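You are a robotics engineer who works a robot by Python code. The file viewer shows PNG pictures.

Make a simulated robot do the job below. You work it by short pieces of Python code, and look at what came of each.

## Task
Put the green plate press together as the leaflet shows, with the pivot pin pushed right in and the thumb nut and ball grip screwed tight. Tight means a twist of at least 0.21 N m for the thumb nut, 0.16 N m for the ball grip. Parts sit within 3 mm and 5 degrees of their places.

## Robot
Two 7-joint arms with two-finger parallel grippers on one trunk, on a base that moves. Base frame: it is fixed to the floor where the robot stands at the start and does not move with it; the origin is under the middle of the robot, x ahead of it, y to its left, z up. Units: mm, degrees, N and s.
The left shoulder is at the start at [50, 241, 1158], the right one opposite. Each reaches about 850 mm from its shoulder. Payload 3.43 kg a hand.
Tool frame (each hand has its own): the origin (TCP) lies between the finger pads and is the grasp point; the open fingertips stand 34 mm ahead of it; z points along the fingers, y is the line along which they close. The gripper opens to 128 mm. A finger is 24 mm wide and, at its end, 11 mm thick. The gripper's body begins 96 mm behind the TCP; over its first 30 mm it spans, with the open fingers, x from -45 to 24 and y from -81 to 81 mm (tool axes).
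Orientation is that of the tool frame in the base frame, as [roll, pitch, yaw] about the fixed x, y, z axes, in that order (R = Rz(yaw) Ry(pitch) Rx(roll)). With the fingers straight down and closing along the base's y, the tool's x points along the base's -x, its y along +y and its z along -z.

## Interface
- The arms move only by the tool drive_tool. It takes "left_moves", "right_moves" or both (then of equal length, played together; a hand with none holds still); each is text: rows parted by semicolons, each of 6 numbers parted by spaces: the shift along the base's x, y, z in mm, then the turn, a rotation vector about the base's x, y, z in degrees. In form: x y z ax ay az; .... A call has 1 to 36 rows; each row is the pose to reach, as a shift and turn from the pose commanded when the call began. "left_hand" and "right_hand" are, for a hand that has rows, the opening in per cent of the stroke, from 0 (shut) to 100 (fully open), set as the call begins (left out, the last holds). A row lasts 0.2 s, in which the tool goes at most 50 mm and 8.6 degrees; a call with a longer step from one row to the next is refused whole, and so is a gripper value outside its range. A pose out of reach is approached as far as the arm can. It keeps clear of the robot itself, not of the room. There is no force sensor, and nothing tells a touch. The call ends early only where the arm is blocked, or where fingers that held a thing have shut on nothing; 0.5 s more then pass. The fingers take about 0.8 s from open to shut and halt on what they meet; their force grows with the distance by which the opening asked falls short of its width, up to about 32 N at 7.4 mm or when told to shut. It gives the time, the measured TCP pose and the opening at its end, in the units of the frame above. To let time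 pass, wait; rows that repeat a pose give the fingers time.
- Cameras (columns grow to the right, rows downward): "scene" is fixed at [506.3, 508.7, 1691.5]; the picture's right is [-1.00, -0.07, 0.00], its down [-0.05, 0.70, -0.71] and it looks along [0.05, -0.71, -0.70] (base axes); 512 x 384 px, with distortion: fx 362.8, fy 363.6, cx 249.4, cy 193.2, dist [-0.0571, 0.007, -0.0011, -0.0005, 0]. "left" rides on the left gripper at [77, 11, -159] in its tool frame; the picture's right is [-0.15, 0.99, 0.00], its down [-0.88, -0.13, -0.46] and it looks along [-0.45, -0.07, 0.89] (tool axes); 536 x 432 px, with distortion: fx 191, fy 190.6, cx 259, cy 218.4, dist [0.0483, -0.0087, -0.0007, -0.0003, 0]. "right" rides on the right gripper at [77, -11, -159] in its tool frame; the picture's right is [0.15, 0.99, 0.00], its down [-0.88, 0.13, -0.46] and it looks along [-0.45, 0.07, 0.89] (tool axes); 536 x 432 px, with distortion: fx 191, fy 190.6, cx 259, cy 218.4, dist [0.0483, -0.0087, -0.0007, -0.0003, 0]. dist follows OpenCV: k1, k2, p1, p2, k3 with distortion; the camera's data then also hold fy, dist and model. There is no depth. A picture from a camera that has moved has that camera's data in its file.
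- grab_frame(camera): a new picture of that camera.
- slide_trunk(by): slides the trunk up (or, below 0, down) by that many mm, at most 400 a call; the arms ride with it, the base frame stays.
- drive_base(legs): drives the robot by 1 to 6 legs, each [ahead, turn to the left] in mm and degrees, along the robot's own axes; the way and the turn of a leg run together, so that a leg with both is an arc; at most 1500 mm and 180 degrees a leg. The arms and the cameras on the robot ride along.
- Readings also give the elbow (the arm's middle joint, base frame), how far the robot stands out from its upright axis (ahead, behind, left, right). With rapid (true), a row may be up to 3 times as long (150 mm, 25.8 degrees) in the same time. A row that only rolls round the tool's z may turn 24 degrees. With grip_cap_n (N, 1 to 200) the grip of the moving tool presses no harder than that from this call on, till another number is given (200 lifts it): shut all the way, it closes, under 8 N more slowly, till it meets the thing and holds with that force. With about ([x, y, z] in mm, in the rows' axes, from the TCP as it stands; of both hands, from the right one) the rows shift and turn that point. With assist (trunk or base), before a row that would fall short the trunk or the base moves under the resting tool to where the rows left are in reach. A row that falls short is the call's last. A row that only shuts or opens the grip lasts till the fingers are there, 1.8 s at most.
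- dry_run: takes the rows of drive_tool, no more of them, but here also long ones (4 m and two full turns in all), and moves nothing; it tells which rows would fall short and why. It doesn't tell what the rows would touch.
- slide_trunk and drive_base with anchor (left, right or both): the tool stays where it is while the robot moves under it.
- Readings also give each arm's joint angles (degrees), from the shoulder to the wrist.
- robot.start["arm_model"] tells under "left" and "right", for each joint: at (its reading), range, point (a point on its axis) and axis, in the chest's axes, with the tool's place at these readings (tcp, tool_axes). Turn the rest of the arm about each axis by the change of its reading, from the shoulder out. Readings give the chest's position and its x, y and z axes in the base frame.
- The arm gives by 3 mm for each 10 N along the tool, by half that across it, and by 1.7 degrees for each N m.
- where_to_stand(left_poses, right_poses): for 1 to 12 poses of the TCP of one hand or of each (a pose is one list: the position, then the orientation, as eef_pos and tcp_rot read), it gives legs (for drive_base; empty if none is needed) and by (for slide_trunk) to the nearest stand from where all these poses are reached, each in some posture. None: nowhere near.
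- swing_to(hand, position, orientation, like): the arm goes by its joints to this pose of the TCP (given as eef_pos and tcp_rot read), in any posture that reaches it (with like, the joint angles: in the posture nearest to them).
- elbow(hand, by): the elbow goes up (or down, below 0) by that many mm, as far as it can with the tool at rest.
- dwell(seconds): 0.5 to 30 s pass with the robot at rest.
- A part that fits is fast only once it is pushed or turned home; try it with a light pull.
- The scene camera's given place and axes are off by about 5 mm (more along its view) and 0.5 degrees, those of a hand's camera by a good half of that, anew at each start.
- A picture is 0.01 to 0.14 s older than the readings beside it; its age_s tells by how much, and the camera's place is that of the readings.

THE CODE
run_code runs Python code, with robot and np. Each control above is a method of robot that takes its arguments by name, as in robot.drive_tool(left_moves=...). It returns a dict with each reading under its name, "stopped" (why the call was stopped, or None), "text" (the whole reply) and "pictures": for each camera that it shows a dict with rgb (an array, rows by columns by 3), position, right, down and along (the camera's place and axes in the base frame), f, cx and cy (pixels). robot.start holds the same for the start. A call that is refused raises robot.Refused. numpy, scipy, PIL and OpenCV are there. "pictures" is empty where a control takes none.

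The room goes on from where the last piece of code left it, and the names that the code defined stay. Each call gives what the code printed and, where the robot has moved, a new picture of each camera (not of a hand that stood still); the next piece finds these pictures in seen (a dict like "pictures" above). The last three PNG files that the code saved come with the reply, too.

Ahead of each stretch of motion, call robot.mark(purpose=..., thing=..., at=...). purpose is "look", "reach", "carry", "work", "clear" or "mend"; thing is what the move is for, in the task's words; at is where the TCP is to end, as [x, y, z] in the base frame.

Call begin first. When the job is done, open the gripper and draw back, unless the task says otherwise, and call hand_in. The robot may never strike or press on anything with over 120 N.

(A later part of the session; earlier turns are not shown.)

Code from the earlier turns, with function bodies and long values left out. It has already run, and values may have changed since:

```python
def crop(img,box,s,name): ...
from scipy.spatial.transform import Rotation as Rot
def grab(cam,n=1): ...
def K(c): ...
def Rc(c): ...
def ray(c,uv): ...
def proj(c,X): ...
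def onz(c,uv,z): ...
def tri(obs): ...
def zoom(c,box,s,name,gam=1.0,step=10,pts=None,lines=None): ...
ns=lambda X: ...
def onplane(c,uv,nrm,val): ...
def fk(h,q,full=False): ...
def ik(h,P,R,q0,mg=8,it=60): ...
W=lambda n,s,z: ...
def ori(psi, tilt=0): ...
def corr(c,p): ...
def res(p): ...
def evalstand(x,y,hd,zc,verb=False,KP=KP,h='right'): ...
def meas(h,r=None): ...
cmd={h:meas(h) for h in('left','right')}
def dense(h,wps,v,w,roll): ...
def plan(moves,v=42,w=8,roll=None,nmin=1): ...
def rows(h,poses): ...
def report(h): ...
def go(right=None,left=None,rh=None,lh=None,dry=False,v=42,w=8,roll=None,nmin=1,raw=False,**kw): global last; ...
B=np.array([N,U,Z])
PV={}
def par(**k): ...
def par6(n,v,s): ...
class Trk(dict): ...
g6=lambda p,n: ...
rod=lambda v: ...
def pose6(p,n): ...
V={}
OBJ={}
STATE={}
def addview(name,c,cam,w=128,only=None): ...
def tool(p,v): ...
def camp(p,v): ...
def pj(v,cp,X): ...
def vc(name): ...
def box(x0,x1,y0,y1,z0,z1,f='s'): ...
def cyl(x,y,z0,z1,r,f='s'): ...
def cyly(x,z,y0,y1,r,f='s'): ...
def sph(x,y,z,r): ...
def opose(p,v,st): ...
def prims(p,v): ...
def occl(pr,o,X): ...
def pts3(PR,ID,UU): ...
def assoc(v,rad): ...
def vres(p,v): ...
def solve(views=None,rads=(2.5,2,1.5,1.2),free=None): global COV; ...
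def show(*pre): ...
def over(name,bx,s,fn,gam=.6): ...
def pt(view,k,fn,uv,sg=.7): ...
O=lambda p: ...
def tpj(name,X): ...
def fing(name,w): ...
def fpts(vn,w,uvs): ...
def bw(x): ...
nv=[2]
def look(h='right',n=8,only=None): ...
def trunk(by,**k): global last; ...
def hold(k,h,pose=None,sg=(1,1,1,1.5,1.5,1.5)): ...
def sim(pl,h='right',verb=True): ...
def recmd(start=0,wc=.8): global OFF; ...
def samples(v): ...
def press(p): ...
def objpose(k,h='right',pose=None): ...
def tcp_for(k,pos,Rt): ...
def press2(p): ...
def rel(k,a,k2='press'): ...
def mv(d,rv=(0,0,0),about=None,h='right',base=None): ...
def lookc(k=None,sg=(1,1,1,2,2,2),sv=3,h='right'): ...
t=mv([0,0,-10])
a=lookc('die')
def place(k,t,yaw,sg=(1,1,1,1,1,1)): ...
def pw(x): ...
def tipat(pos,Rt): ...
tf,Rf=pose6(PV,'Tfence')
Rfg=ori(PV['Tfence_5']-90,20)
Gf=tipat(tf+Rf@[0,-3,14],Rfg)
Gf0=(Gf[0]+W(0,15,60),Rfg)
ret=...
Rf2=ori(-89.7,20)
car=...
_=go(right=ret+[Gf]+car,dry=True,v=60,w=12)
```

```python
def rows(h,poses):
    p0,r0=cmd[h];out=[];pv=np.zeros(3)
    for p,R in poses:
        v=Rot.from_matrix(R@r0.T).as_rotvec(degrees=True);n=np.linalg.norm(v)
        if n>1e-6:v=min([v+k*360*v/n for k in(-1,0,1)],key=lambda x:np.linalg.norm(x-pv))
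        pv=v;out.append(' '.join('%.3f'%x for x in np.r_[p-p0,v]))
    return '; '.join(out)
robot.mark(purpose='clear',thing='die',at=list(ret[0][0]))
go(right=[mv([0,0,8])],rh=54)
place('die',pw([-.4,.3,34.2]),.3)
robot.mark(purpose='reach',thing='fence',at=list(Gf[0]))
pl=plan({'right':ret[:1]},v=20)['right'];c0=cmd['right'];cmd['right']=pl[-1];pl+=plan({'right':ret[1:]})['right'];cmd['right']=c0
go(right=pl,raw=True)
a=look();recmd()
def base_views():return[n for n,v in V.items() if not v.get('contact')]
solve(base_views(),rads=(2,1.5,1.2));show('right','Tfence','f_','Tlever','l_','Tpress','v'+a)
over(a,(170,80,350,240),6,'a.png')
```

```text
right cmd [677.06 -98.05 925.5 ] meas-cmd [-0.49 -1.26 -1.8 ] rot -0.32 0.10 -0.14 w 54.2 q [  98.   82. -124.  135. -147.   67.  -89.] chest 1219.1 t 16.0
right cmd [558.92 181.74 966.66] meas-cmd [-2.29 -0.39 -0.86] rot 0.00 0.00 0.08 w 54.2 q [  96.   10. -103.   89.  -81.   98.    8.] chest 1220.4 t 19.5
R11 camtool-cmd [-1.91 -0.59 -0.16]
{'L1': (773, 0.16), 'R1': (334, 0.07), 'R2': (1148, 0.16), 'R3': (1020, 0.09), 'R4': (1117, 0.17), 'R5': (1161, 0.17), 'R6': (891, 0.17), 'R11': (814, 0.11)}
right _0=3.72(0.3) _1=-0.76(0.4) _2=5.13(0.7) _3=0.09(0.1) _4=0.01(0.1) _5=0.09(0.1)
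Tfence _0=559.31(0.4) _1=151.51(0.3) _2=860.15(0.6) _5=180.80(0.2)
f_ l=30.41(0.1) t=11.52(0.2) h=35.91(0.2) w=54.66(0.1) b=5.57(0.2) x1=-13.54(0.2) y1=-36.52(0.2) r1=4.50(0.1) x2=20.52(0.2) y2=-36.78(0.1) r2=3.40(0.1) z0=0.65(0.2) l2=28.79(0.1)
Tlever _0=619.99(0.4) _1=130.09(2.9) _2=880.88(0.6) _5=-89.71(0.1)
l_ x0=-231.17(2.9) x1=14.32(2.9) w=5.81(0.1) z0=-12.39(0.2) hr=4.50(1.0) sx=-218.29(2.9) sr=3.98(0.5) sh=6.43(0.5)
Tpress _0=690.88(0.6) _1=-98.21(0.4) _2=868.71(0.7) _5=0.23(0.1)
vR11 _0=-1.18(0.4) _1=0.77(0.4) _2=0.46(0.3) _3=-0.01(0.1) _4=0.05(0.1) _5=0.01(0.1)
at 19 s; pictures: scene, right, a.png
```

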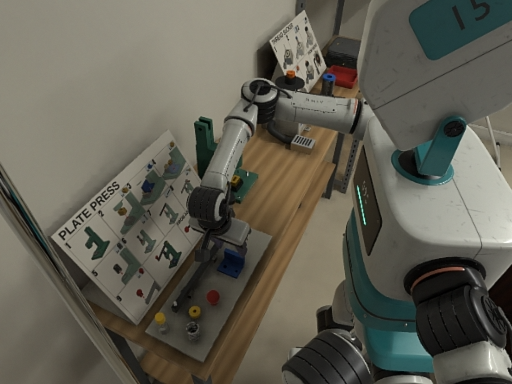

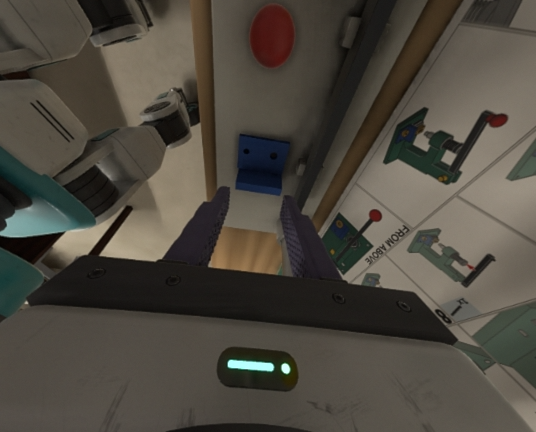

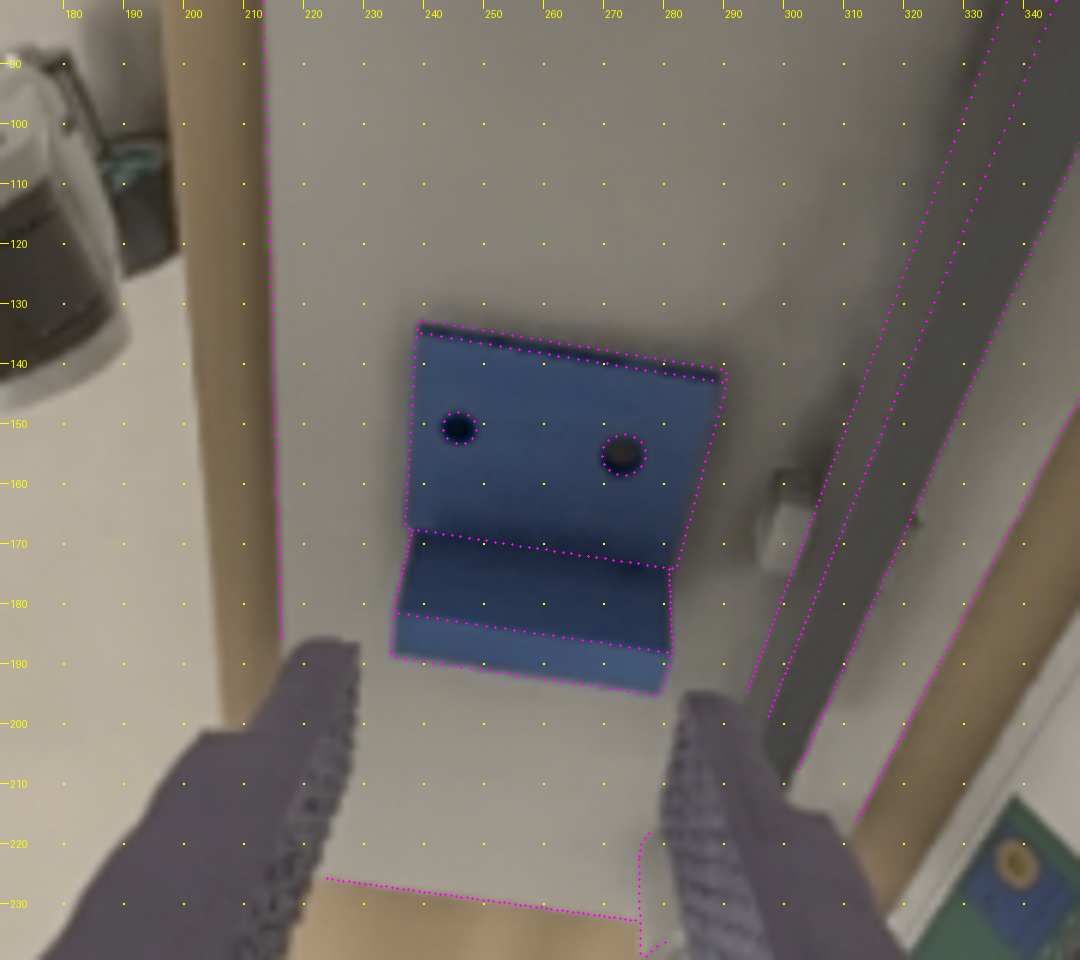

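```python
def loc(a):
    global OFF
    v=V[a];tp,tR=tool(PV,v);OFF=(tp-ns(v['cmd'][0]),Rot.from_matrix(tR@(B@v['cmd'][1]).T).as_rotvec(degrees=True));print('loc',*OFF)
def fit(a,rads=(2,1.5,1.2)):
    recmd(wc=.5);solve([a],free=['v'+a+'_']+[s_[0]+'_' for s_ in V[a]['state'].values() if len(s_)>1],rads=(3,2.5,2));solve(base_views(),rads=rads);loc(a)
fit(a)
tf,Rf=pose6(PV,'Tfence');Rfg=ori(PV['Tfence_5']-90,20);Gf=tipat(tf+Rf@[0,-3,14],Rfg);print(tf)
robot.mark(purpose='reach',thing='fence',at=list(Gf[0]))
go(right=[Gf],rh=72,v=13)
def grip(h='right',**k):
    return go(**{h:[cmd[h]],h[0]+'h':0},**k)
grip()
hold('fence','right',(cmd['right'][0]+bw(OFF[0]),cmd['right'][1]))
a=look();fit(a);show('Hfence');over(a,(190,110,330,240),7,'a.png')
```

```text
{'R11': (821, 0.12)}
{'L1': (771, 0.15), 'R1': (328, 0.07), 'R2': (1148, 0.17), 'R3': (1018, 0.1), 'R4': (1116, 0.17), 'R5': (1163, 0.17), 'R6': (892, 0.17), 'R11': (813, 0.15)}
loc [-2.33  0.42 -0.16] [-0.1   0.11  0.03]
[559.15 151.55 860.18]
right cmd [561.28 165.75 906.29] meas-cmd [-0.49 -0.08 -0.69] rot 0.00 -0.09 0.02 w 72.4 q [  90.   12. -108.   90.  -86.   92.    8.] chest 1220.4 t 20.8
right cmd [561.28 165.75 906.29] meas-cmd [-0.75  0.03 -0.59] rot 0.00 0.00 0.09 w 57.0 q [  90.   12. -108.   90.  -86.   92.    8.] chest 1220.4 t 22.0
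R12 camtool-cmd [-1.42 -0.12 -0.16]
{'R12': (939, 0.13)}
{'R1': (330, 0.08), 'R2': (1144, 0.16), 'R3': (1020, 0.09), 'R4': (1116, 0.17), 'R5': (1161, 0.17), 'R6': (893, 0.17), 'R11': (813, 0.09), 'R12': (938, 0.09)}
loc [-1.15 -0.27  0.31] [-0.12  0.09  0.02]
Hfence 11_0=0.66(0.4) 11_1=14.09(0.5) 11_2=-46.68(0.6) 11_3=0.36(0.9) 11_4=0.10(0.7) 11_5=-0.03(0.5)
at 22 s; pictures: scene, right, a.png
```

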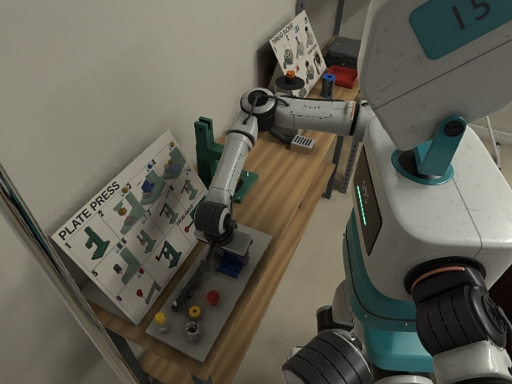

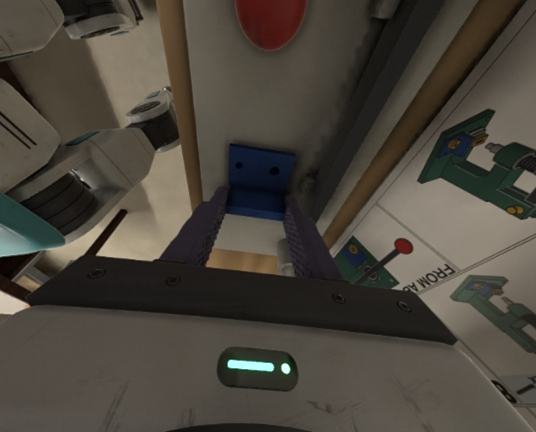

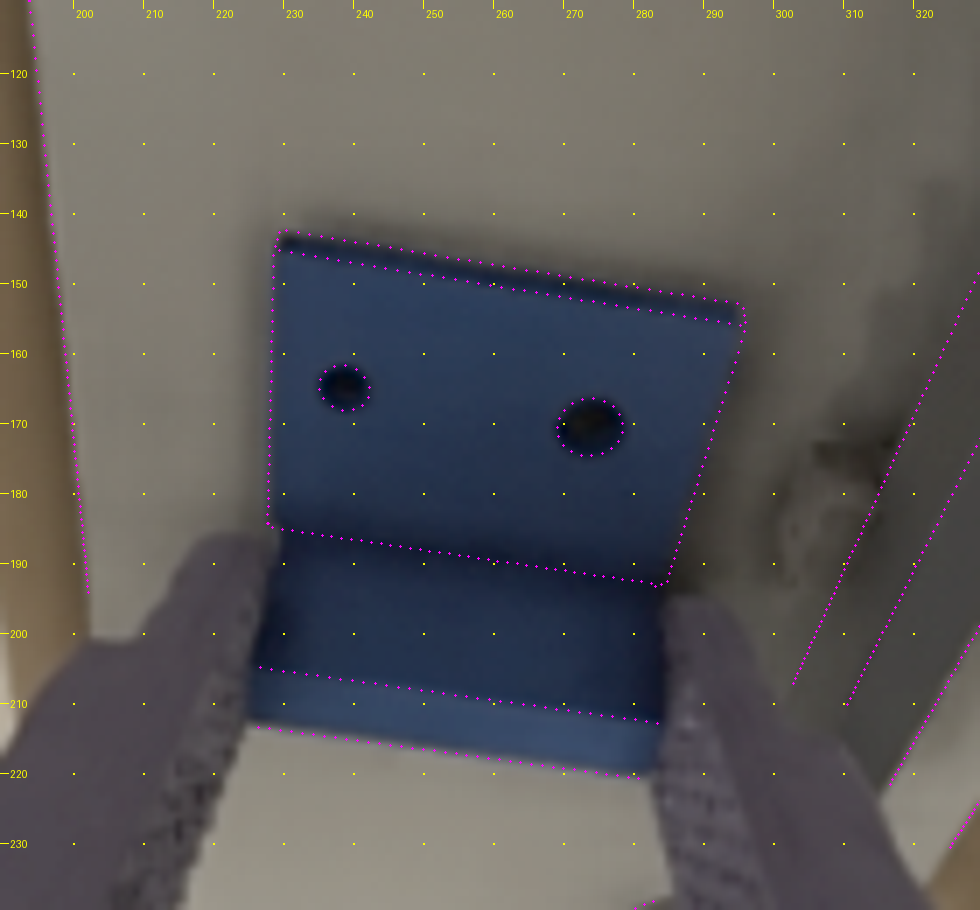

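```python
def pl_(X):
    t,R=pose6(PV,'Tpress');return R.T@(X-t)
for ob in([('R6',(194.2,163.7)),('R5',(163.5,215.7)),('R1',(162,160.3)),('L1',(58.3,197.7))],[('R6',(202,176.5)),('R5',(173.7,225.3)),('R1',(159.3,170.7)),('L1',(64.3,207.4))]):
    X,r_=tri([(vc(n),uv) for n,uv in ob]);print(pl_(X),r_)
OFF=(np.array([-.5,0,-.3]),OFF[1])
Rf2=ori(-90+PV['Tpress_5'],20)
car=[tipat([555,150,925],Rfg),tipat([515,80,940],ori(45,15)),tipat([540,-20,945],ori(0,15)),tipat([600,-130,940],ori(-50,18)),tipat([650,-135,928],ori(-82,20)),tcp_for('fence',pw([0,-26,36]),Rf2)]
_=go(right=car,dry=True,w=8.3)
```

```text
[-15.23 -62.94  22.54] [array([1.1, 0.2]), array([ 0. , -0.3]), array([-0.3, -0. ]), array([-0.2, -0.1])]
[ 21.41 -64.91   9.92] [array([-0. ,  0.3]), array([0., 0.]), array([-0.1, -0.4]), array([0.3, 0.2])]
24 rows every row is in reach
at 22 s; pictures: scene
```

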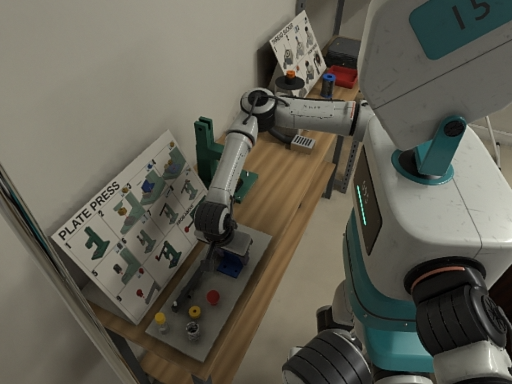

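```python
robot.mark(purpose='carry',thing='fence',at=list(tcp_for('fence',pw([0,-27,0]),Rf2)[0]))
go(right=car[:3]+[tipat([590,-118,940],ori(-50,18)),tipat([630,-132,930],ori(-80,20))],w=8.3)
a=look();fit(a);show('right','Tpress','Hfence','Pdie');rel('fence',a);rel('die',a);over(a,(130,110,330,240),7,'a.png')
```

```text
right cmd [ 632.52 -143.45  962.25] meas-cmd [-0.08 -0.33  0.15] rot -0.11 0.08 -0.07 w 57.0 q [  97.   93. -104.  110.  -74.   75.  116.] chest 1220.0 t 26.9
R13 camtool-cmd [ 0.63 -0.21  0.42]
{'R13': (801, 0.25)}
{'R2': (1144, 0.16), 'R3': (1017, 0.09), 'R4': (1114, 0.17), 'R5': (1159, 0.18), 'R6': (889, 0.15), 'R11': (813, 0.08), 'R12': (933, 0.09), 'R13': (766, 0.17)}
loc [-0.57  0.4  -0.16] [ 0.01  0.05 -0.03]
right _0=3.70(0.3) _1=-0.61(0.3) _2=4.90(0.5) _3=0.10(0.0) _4=-0.00(0.1) _5=0.12(0.1)
Tpress _0=690.99(0.4) _1=-98.22(0.3) _2=869.14(0.5) _5=0.32(0.1)
Hfence 11_0=0.93(0.3) 11_1=14.53(0.4) 11_2=-47.16(0.5) 11_3=0.42(0.7) 11_4=-0.05(0.6) 11_5=-0.09(0.4)
Pdie 10_0=691.33(0.4) 10_1=-98.47(0.7) 10_2=902.91(0.8) 10_3=-0.11(0.8) 10_4=-0.20(1.0) 10_5=0.83(0.8)
fence in press [-60.85 -30.02  45.79] [0.43 0.03 9.56]
die in press [ 0.34 -0.26 33.77] [-0.11 -0.2   0.51]
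at 27 s; pictures: scene, right, a.png
```

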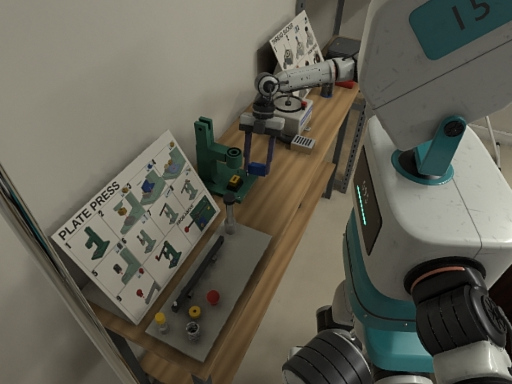

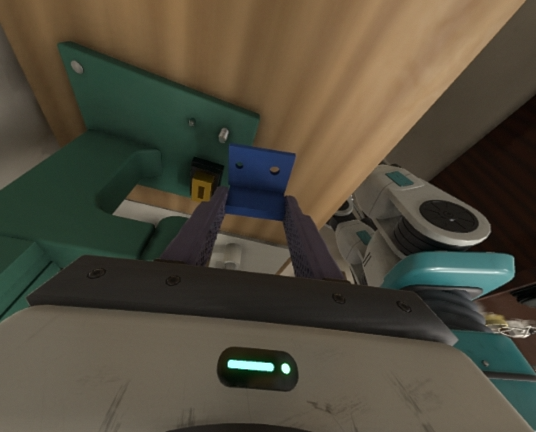

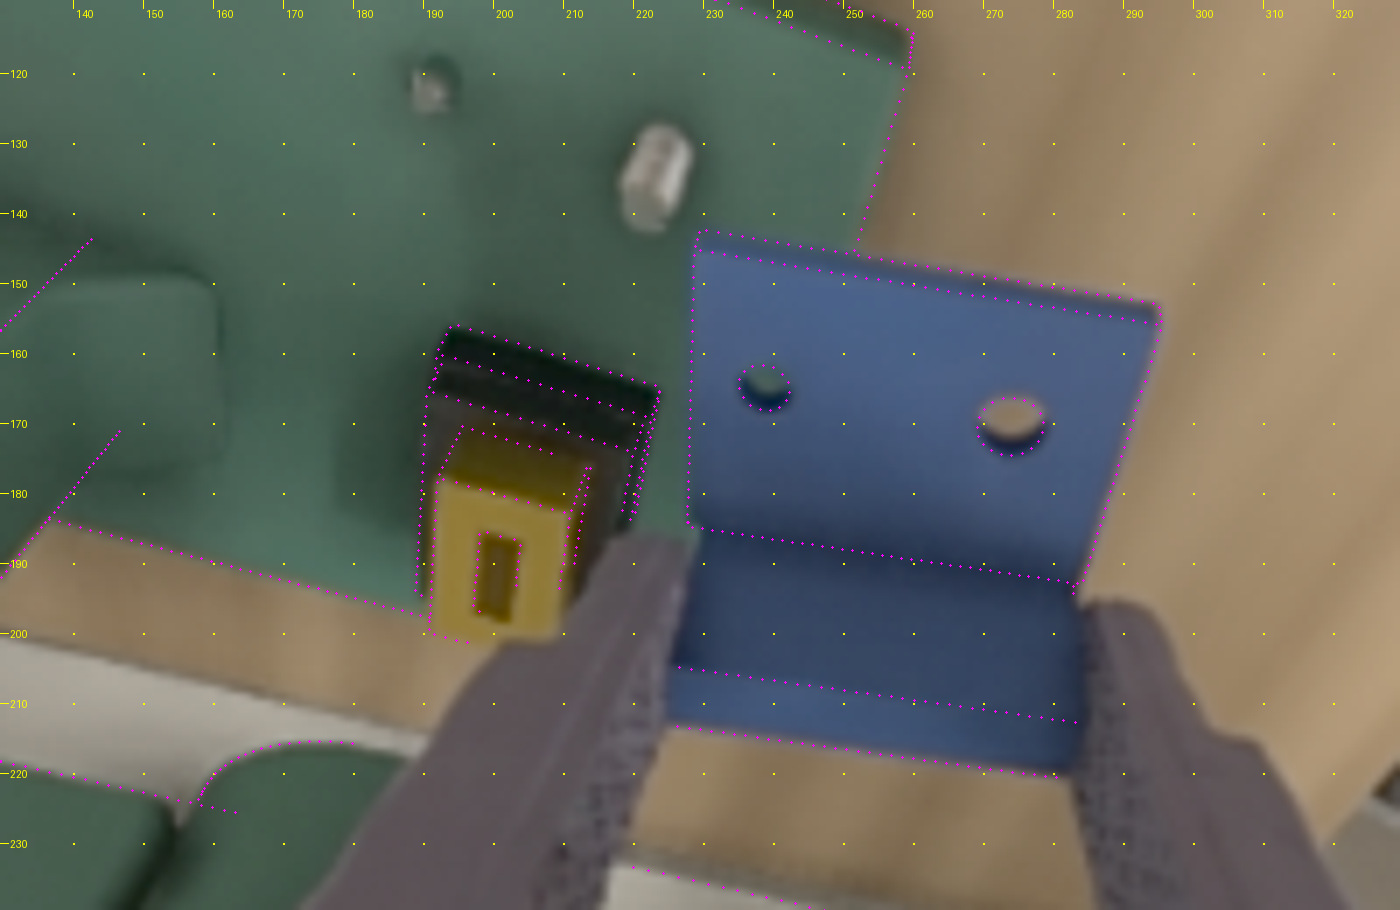

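```python
for ob in([('R6',(194.2,163.7)),('R5',(163.5,215.7)),('R13',(221.7,139.3)),('L1',(58.3,197.7))],[('R6',(202,176.5)),('R5',(173.7,225.3)),('R13',(190.7,123.2)),('L1',(64.3,207.4))]):
    X,r_=tri([(vc(n),uv) for n,uv in ob]);print(pl_(X),r_)
def press3(p):
    L=press2(p);L[13][4]='s';L[14][4]='s';return L
OBJ['press']=press3
par(p_sx=(-14,2),p_sy=(-63,2),p_sh=(21.5,2),p_sr=(4,.3),p_dx=(20,2),p_dy=(-63.5,2),p_dh=(9,2),p_dr=(3,.3))
solve(base_views(),rads=(1.5,1.5,1.2,1.2));loc(a);show('p_s','p_d','f_','Tpress')
over(a,(180,110,235,150),16,'a.png');over('R6',(180,138,215,185),14,'b.png')
```

```text
[-12.23 -65.36  19.51] [array([-0.2, -0.4]), array([-0.3, -0.5]), array([-0.1,  0.5]), array([0. , 0.3])]
[ 21.73 -65.62   9.02] [array([-0.5, -0.2]), array([-0.2, -0.2]), array([-0.1,  0.6]), array([0.2, 0.2])]
{'R2': (1142, 0.17), 'R3': (1016, 0.09), 'R4': (1104, 0.17), 'R5': (1169, 0.17), 'R6': (920, 0.16), 'R11': (813, 0.08), 'R12': (932, 0.08), 'R13': (780, 0.16)}
loc [-0.5   0.44 -0.17] [ 0.01  0.05 -0.03]
p_s x=-13.49(0.3) y=-63.48(0.3) h=21.29(0.5) r=3.61(0.1)
p_d x=21.81(0.6) y=-65.55(0.4) h=8.64(0.5) r=2.98(0.2)
f_ l=30.22(0.1) t=11.47(0.1) h=35.98(0.2) w=54.71(0.1) b=5.50(0.1) x1=-13.92(0.2) y1=-36.56(0.2) r1=4.56(0.1) x2=20.26(0.1) y2=-36.77(0.1) r2=3.45(0.1) z0=0.75(0.2) l2=28.79(0.1)
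Tpress _0=690.96(0.4) _1=-98.22(0.3) _2=869.29(0.5) _5=0.32(0.1)
at 27 s; pictures: a.png, b.png
```

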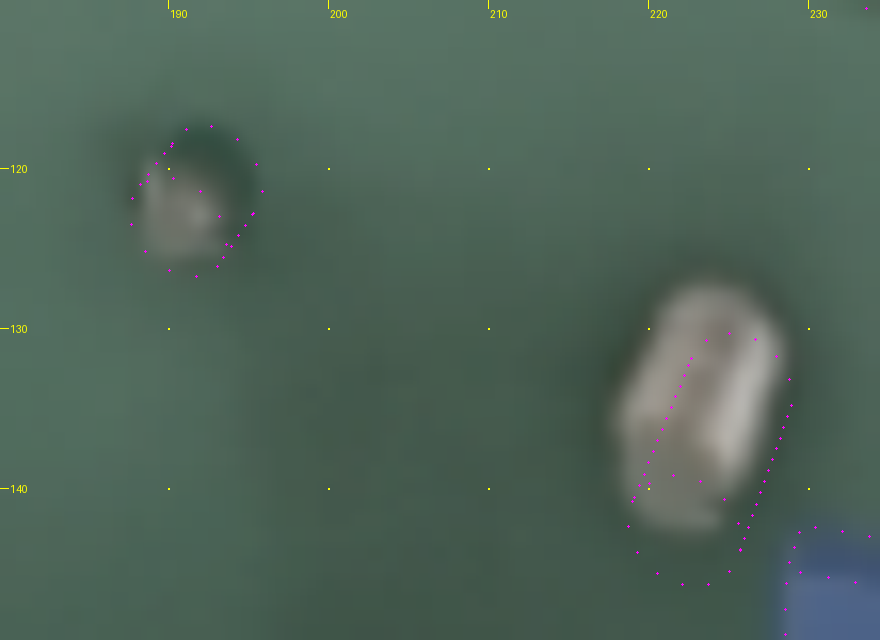

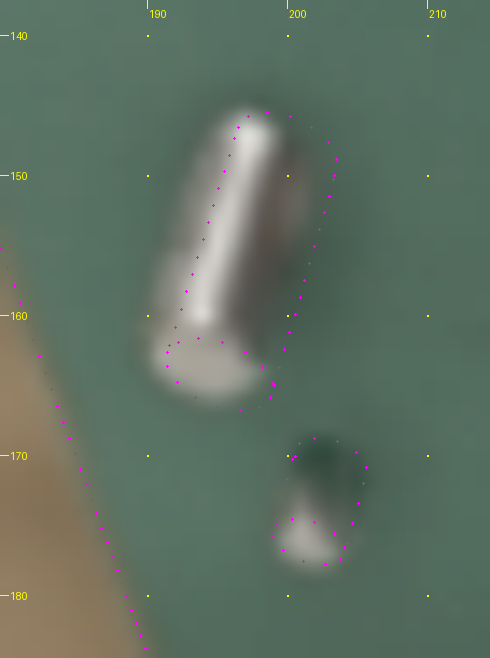

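```python
par(p_sx=(-12.2,.5),p_sy=(-65.6,.5),p_sh=(19.7,1),p_sr=(4,.2))
solve(base_views(),rads=(1,1,1.2));loc(a);show('p_s','p_d')
fx=(PV['p_sx']-PV['f_x1']+PV['p_dx']-PV['f_x2'])/2;fy=(PV['p_sy']-PV['f_y1']+PV['p_dy']-PV['f_y2'])/2;print(fx,fy)
go(right=[tcp_for('fence',pw([-15,fy,35]),Rf2),tcp_for('fence',pw([fx,fy,27]),Rf2),tcp_for('fence',pw([fx,fy,23]),Rf2)],v=16)
a=look();fit(a);show('p_s','p_d');rel('fence',a);over(a,(200,120,320,220),9,'a.png')
```

```text
{'R2': (1144, 0.17), 'R3': (1016, 0.09), 'R4': (1104, 0.16), 'R5': (1148, 0.17), 'R6': (898, 0.14), 'R11': (812, 0.12), 'R12': (935, 0.09), 'R13': (770, 0.16)}
loc [-0.48  0.39 -0.16] [ 0.02  0.06 -0.03]
p_s x=-12.02(0.2) y=-65.61(0.2) h=19.02(0.3) r=3.92(0.1)
p_d x=21.70(0.6) y=-65.74(0.4) h=8.62(0.5) r=2.92(0.2)
1.6624879452838517 -29.057899750236686
right cmd [ 692.74 -141.96  939.06] meas-cmd [-0.7   0.59 -1.66] rot -0.20 -0.10 0.22 w 57.0 q [  94.   85. -105.   99.  -74.   68.  120.] chest 1220.0 t 28.4
R14 camtool-cmd [0.01 0.78 0.31]
{'R14': (618, 0.25)}
{'R3': (1021, 0.1), 'R4': (1107, 0.15), 'R5': (1147, 0.17), 'R6': (896, 0.15), 'R11': (812, 0.1), 'R12': (937, 0.09), 'R13': (779, 0.17), 'R14': (595, 0.19)}
loc [-0.3   0.55 -0.57] [-0.11 -0.09  0.09]
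p_s x=-11.91(0.2) y=-65.69(0.2) h=19.20(0.3) r=3.89(0.1)
p_d x=21.97(0.6) y=-66.20(0.4) h=8.80(0.5) r=2.85(0.2)
fence in press [  1.97 -29.18  22.74] [ 0.   -0.13 -0.07]
at 28 s; pictures: scene, right, a.png
```

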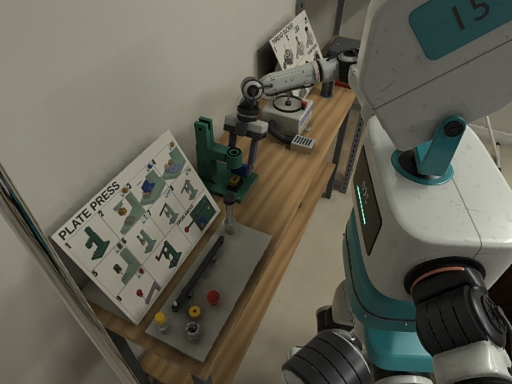

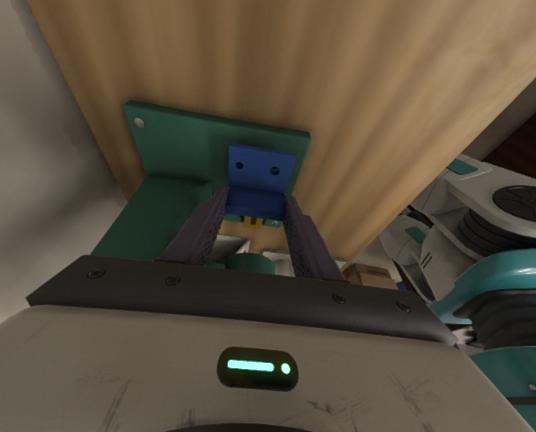

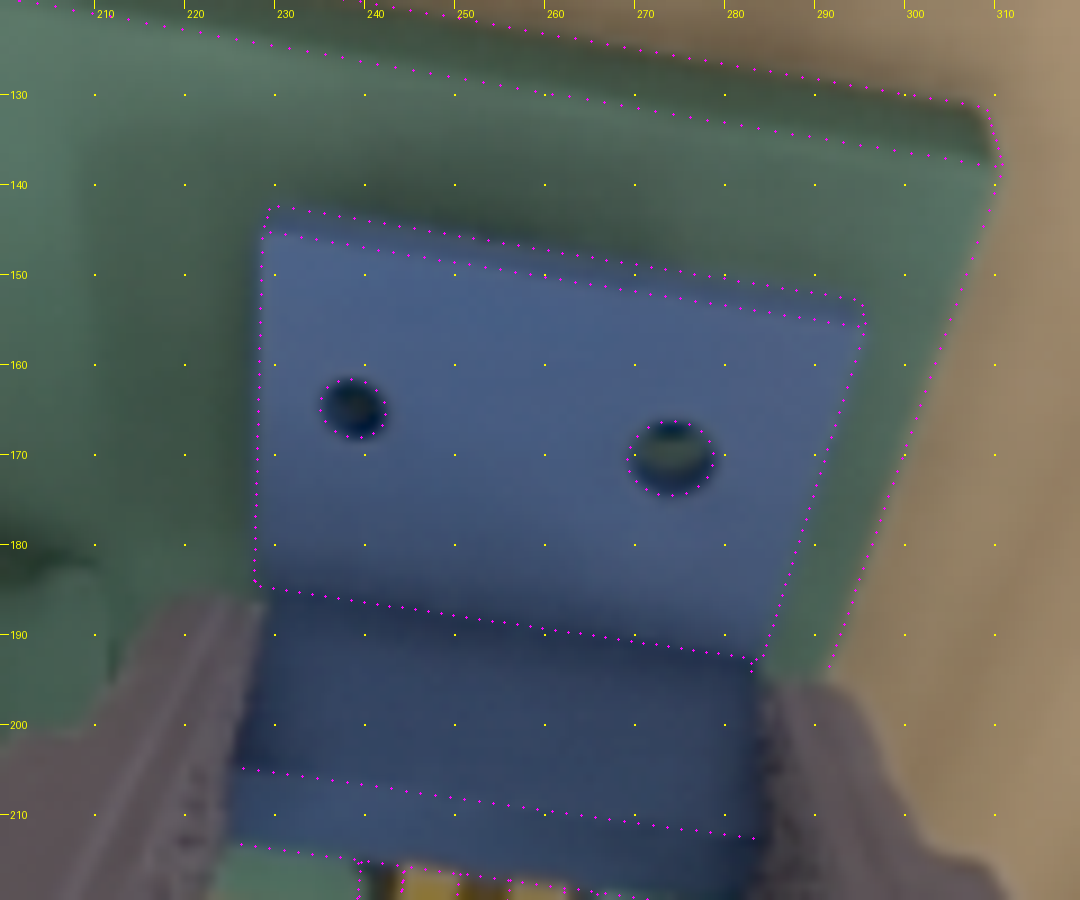

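```python
go(right=[mv([0,0,-11])],v=4)
a=lookc('fence');over(a,(215,135,310,200),10,'a.png')
```

```text
right cmd [ 692.74 -141.96  928.06] meas-cmd [-1.05  1.21 -0.76] rot -0.20 -0.10 0.22 w 57.0 q [  92.   84. -105.   98.  -74.   66.  120.] chest 1220.0 t 29.3
R15 camtool-cmd [-0.26  1.1   0.51]
{'R15': (593, 0.19)}
tool-cmd [-0.27  0.31  1.48] [-0.26 -0.01  0.18]
slip [-0.01 -0.28  0.07 -0.34 -0.12 -0.03]
fence in press [  1.61 -29.26  13.25] [-0.48 -0.17 -0.01]
at 29 s; pictures: scene, right, a.png
```

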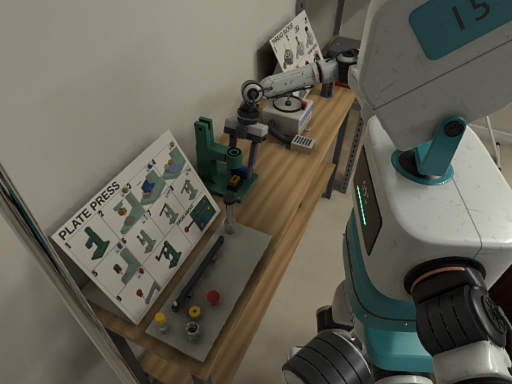

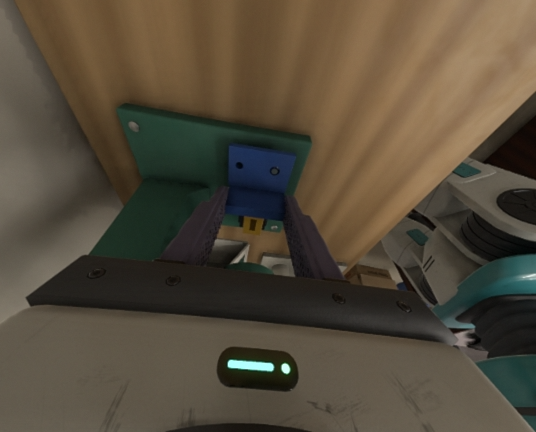

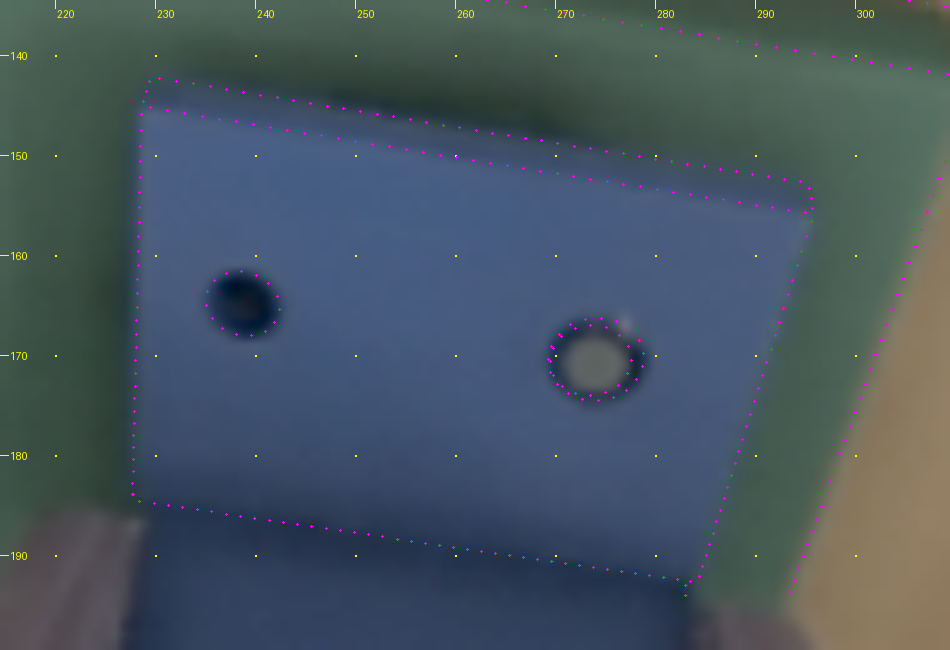

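```python
c=grab('right',20)
zoom(c,(262,160,286,182),36,'a.png',.5,step=5)
zoom(V['R13']['c'],(212,122,236,148),30,'b.png',.7,step=5)
zoom(grab('scene',10),(215,100,290,205),9,'c.png',.6)
```

```text
at 29 s; pictures: a.png, b.png, c.png
```

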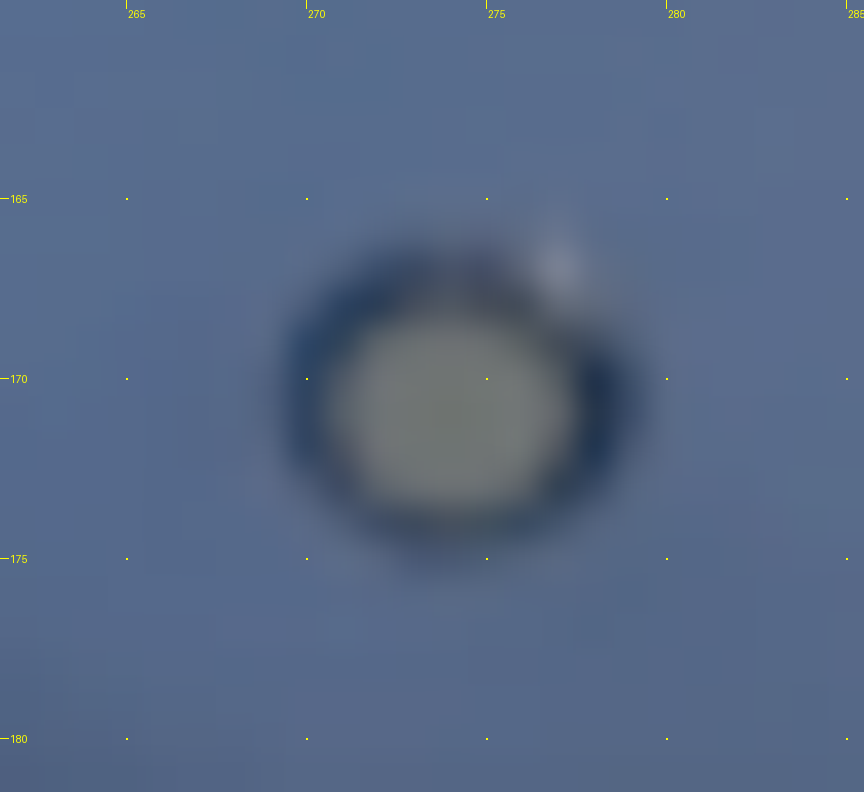

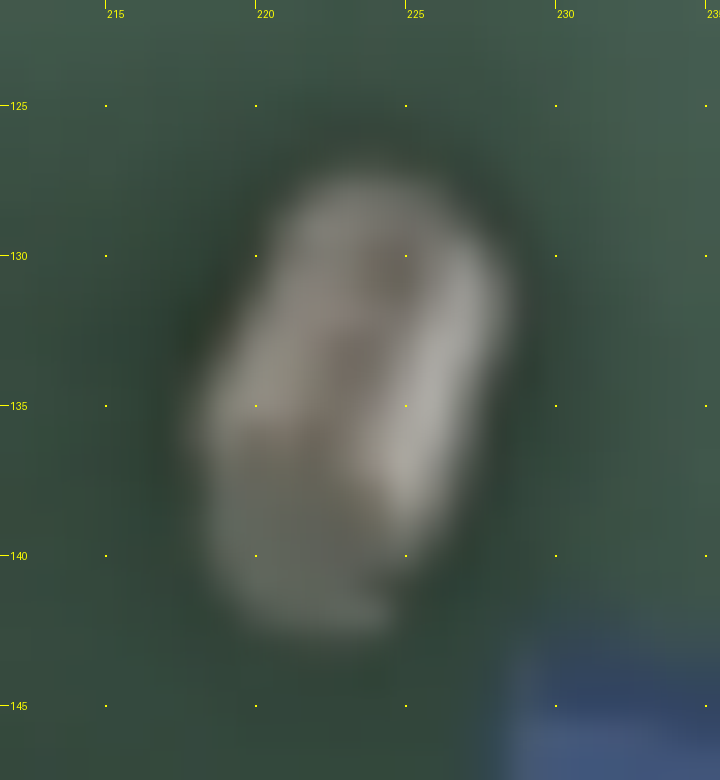

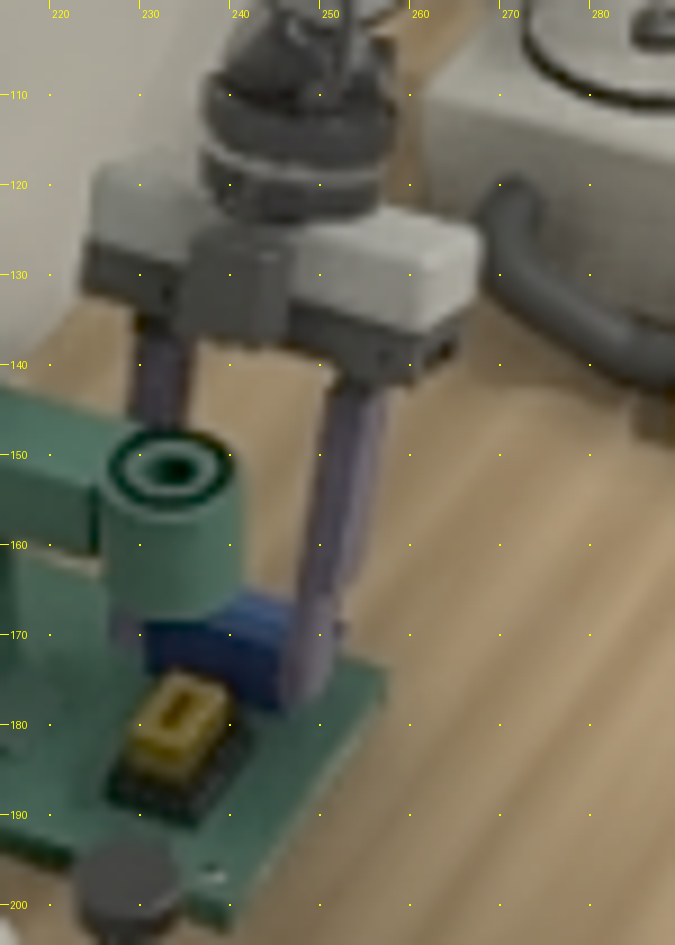

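```python
go(right=[mv([-.3,.15,-1]),mv([-.3,.15,-6.5])],v=3)
a=lookc('fence');over(a,(215,135,310,200),10,'a.png')
```

```text
right cmd [ 692.44 -141.81  921.56] meas-cmd [-0.6   0.68 -0.46] rot -0.10 -0.19 0.28 w 57.0 q [  91.   84. -106.   98.  -74.   65.  120.] chest 1220.0 t 30.2
R16 camtool-cmd [-1.7  -0.   -0.52]
{'R16': (593, 0.18)}
tool-cmd [-0.73  0.44  0.75] [-0.27 -0.16  0.16]
slip [ 0.07 -0.01 -0.02 -0.1   0.06 -0.08]
fence in press [  1.05 -29.01   6.  ] [-0.6  -0.27 -0.12]
at 30 s; pictures: scene, right, a.png
```

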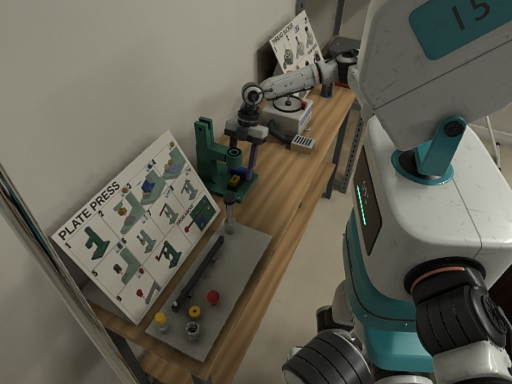

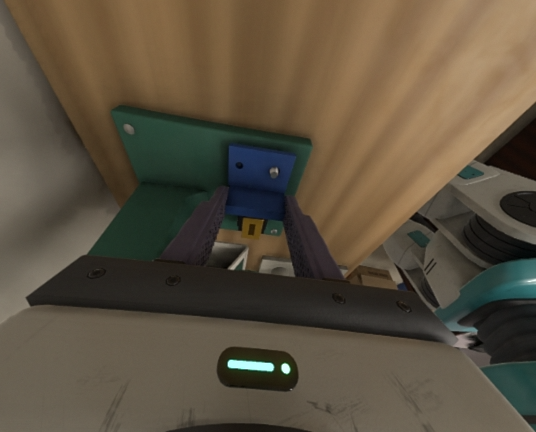

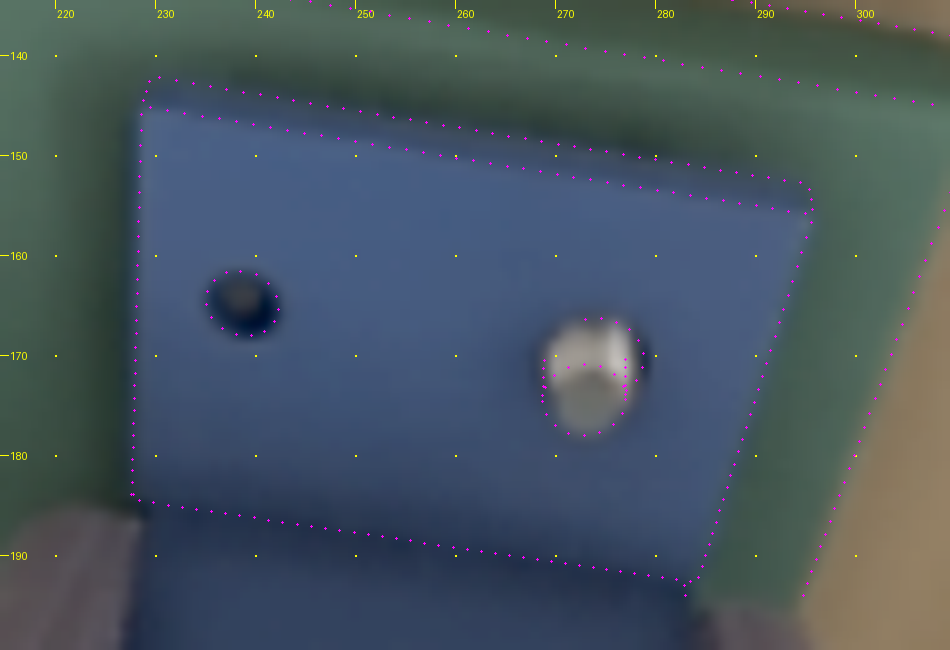

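```python
go(right=[mv([.2,0,-8.5])],v=3)
a=lookc('fence');over(a,(215,135,310,230),9,'a.png')
```

```text
right cmd [ 692.64 -141.81  913.06] meas-cmd [0.07 0.38 1.34] rot 0.10 -0.28 0.25 w 57.0 q [  90.   84. -106.   98.  -74.   64.  119.] chest 1220.1 t 31.1
R17 camtool-cmd [-0.32  0.47  1.43]
{'R17': (594, 0.2)}
tool-cmd [-0.22  0.26  2.34] [-0.22 -0.17  0.28]
slip [-0.01  0.03  0.25  0.27 -0.03  0.01]
fence in press [  1.73 -29.12  -0.64] [-0.28 -0.31  0.01]
at 31 s; pictures: scene, right, a.png
```

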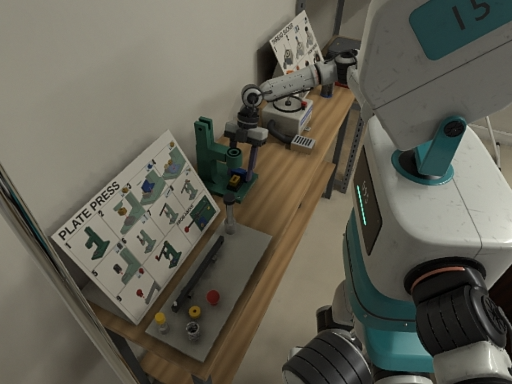

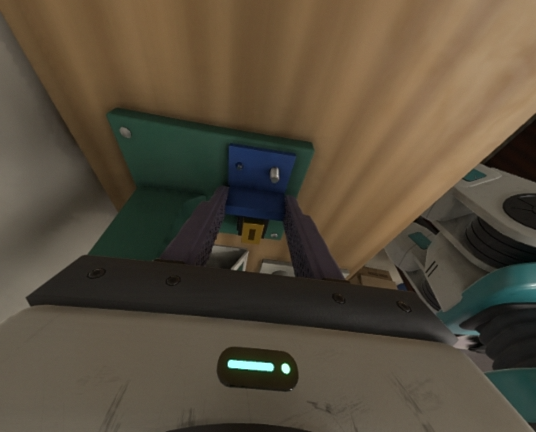

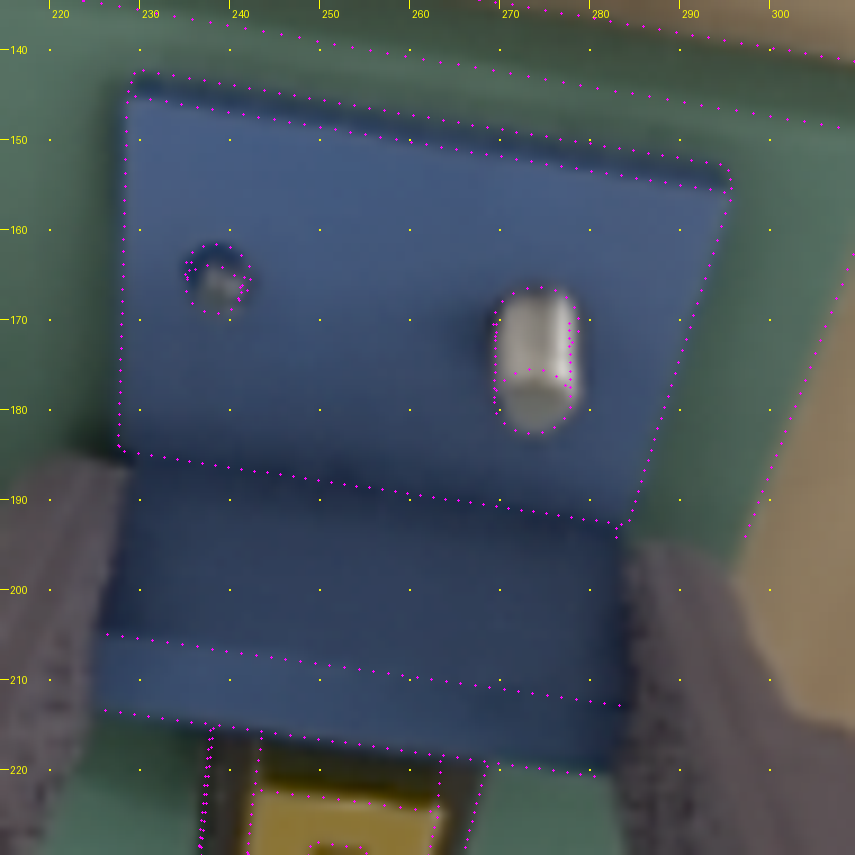

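```python
def seq(*segs,h='right'):
    c0=cmd[h];pl=[]
    for wps,k in segs:
        pl+=plan({h:wps},**k)[h];cmd[h]=pl[-1]
    cmd[h]=c0;return pl
robot.mark(purpose='clear',thing='fence',at=list(mv([0,-12,35])[0]))
go(right=[mv([0,0,2])],rh=69)
place('fence',pw([1.7,-29.1,-.5]),PV['Tpress_5'])
tn=pose6(PV,'Tnut')[0];Rn=ori(0,0)
pl=seq(([mv([0,-10,32])],dict(v=17)),([tipat([615,-125,940],ori(-72,16)),tipat([548,-10,955],ori(-48,10)),tipat([548,150,955],ori(-22,5)),tipat(tn+[7,0,55],Rn)],{}))
go(right=pl,raw=True,dry=True);sim({'right':pl[-3:]})
robot.mark(purpose='reach',thing='thumb nut',at=list(tipat(tn+[7,0,-7],Rn)[0]))
go(right=pl,raw=True)
a=look();fit(a);show('Tnut','n_','Tball','Tpin','i_','l_');over(a,(150,110,360,260),6,'a.png')
```

```text
right cmd [ 692.64 -141.81  915.06] meas-cmd [-1.27 -0.58 -1.16] rot 0.10 -0.28 -0.25 w 69.0 q [  90.   84. -106.   98.  -74.   64.  119.] chest 1220.0 t 31.9
17 rows every row is in reach
[ 96.  12. -99.  86. -81.  81. 104.] 0.0 elbow [ 585.  -39. 1250.] d 472
[ 95.   4. -99.  76. -82.  82.  97.] 0.0 elbow [ 573.    1. 1244.] d 505
[ 94.  -4. -99.  64. -82.  83.  89.] 0.0 elbow [ 554.   41. 1236.] d 539
right cmd [580.44 338.78 965.8 ] meas-cmd [ 0.16  1.23 -1.1 ] rot -0.10 0.20 0.20 w 69.0 q [ 92.  -4. -98.  64. -84.  84.  89.] chest 1220.0 t 35.9
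R18 camtool-cmd [-0.83 -0.93 -0.32]
{'R18': (711, 0.13)}
{'R4': (1106, 0.16), 'R5': (1140, 0.17), 'R6': (887, 0.15), 'R11': (810, 0.1), 'R12': (938, 0.08), 'R13': (765, 0.17), 'R14': (594, 0.19), 'R18': (704, 0.09)}
loc [-1.29 -0.06 -0.3 ] [-0.12  0.23  0.16]
Tnut _0=573.69(0.4) _1=339.40(0.4) _2=876.35(0.5)
n_ R=13.88(0.1) h=10.97(0.3) r=4.00(0.1)
Tball _0=549.44(0.3) _1=290.31(0.3) _2=886.09(0.5)
Tpin _0=618.69(0.5) _1=406.03(0.5) _2=928.29(0.9) _3=-0.06(0.5) _4=0.09(0.5)
i_ R=10.87(0.2) h=16.09(1.7) r=4.51(0.7) L=61.98(3.0)
l_ x0=-231.14(2.9) x1=14.28(2.9) w=5.83(0.1) z0=-12.41(0.1) hr=4.50(1.0) sx=-218.23(2.9) sr=3.98(0.5) sh=6.63(0.5)
at 36 s; pictures: scene, right, a.png
```

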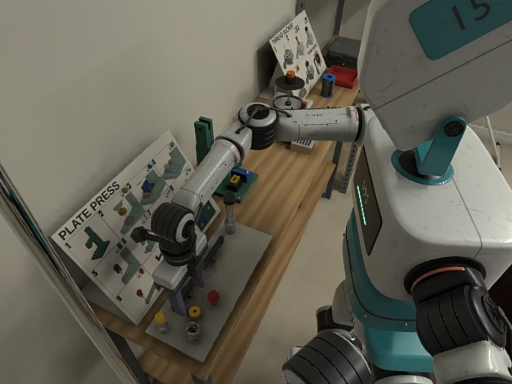

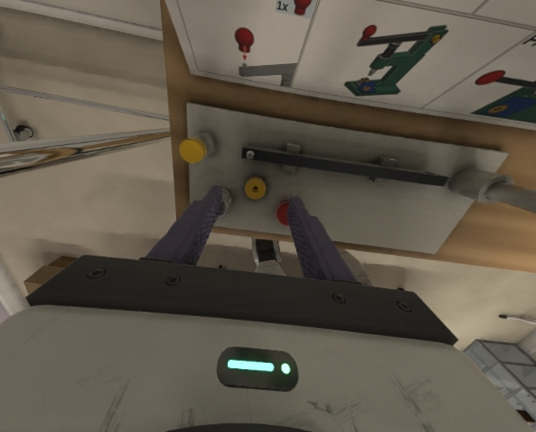

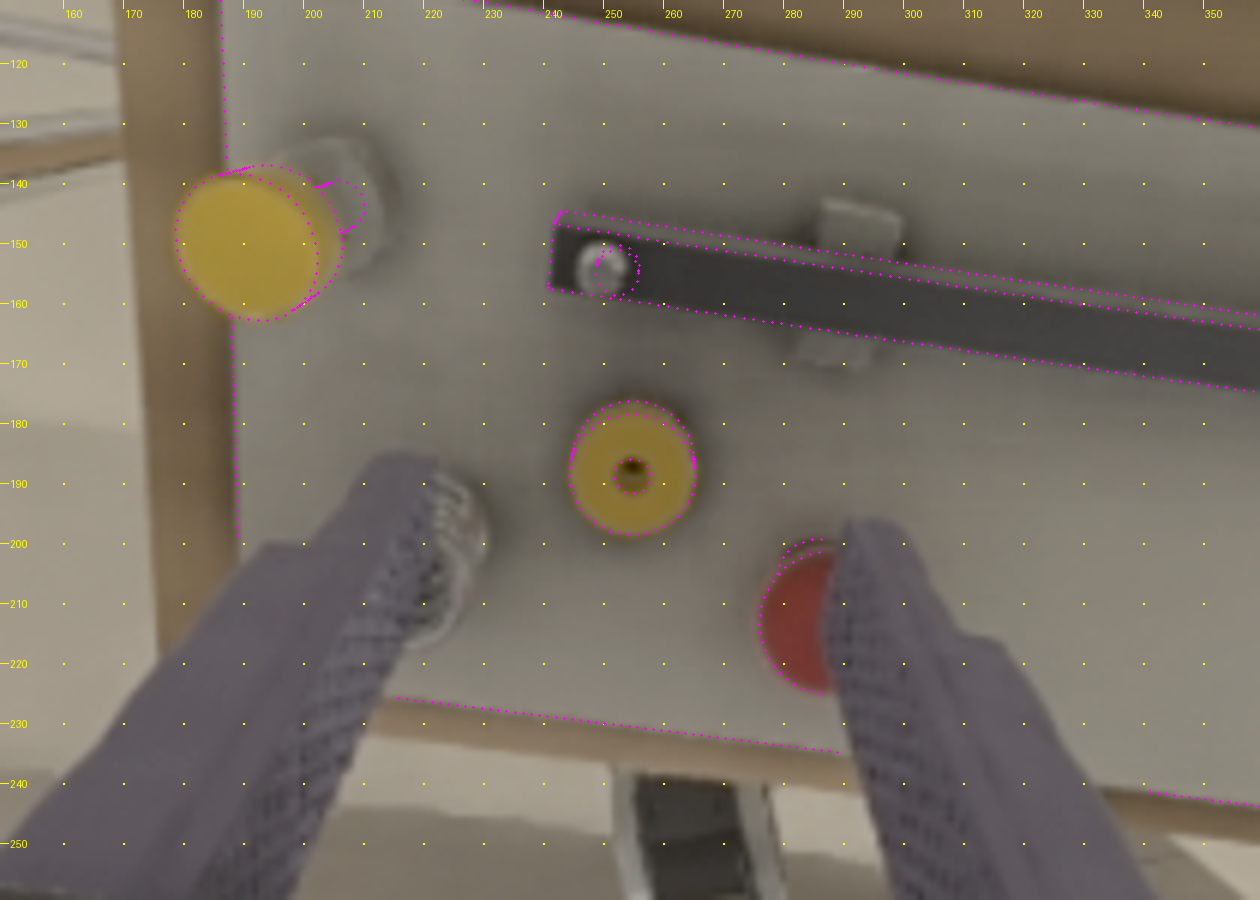

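```python
PV['l_sx']=-221
tn=pose6(PV,'Tnut')[0];Rn=rod(bw(-OFF[1]))@ori(0,0);G_=tipat(tn+[6.5,0,-7.5],Rn)
robot.mark(purpose='reach',thing='thumb nut',at=list(G_[0]))
go(right=[G_],rh=38,v=13)
grip()
hold('nut','right',(cmd['right'][0]+bw(OFF[0]),ori(0,0)),sg=(1.5,1.5,.5,.7,.7,.01))
a=look();fit(a);show('Hnut');over(a,(215,175,295,245),12,'a.png')
```

```text
right cmd [581.35 339.39 903.15] meas-cmd [-0.27 -0.59 -0.65] rot -0.12 0.03 -0.24 w 38.2 q [  86.   -5. -101.   62.  -88.   78.   89.] chest 1220.0 t 37.4
right cmd [581.35 339.39 903.15] meas-cmd [-0.19 -0.78 -0.55] rot -0.12 0.03 -0.24 w 26.9 q [  86.   -5. -101.   62.  -88.   78.   89.] chest 1220.0 t 38.1
R19 camtool-cmd [-1.25 -0.79  0.86]
{'R19': (1055, 0.13)}
{'R5': (1147, 0.16), 'R6': (892, 0.15), 'R11': (818, 0.09), 'R12': (933, 0.08), 'R13': (784, 0.17), 'R14': (594, 0.18), 'R18': (707, 0.08), 'R19': (1026, 0.08)}
loc [-0.85 -0.81  0.1 ] [-0.01  0.03 -0.21]
Hnut 18_0=-6.90(0.4) 18_1=0.03(0.2) 18_2=-26.47(0.5) 18_3=0.05(0.7) 18_4=0.01(0.7)
at 38 s; pictures: scene, right, a.png
```

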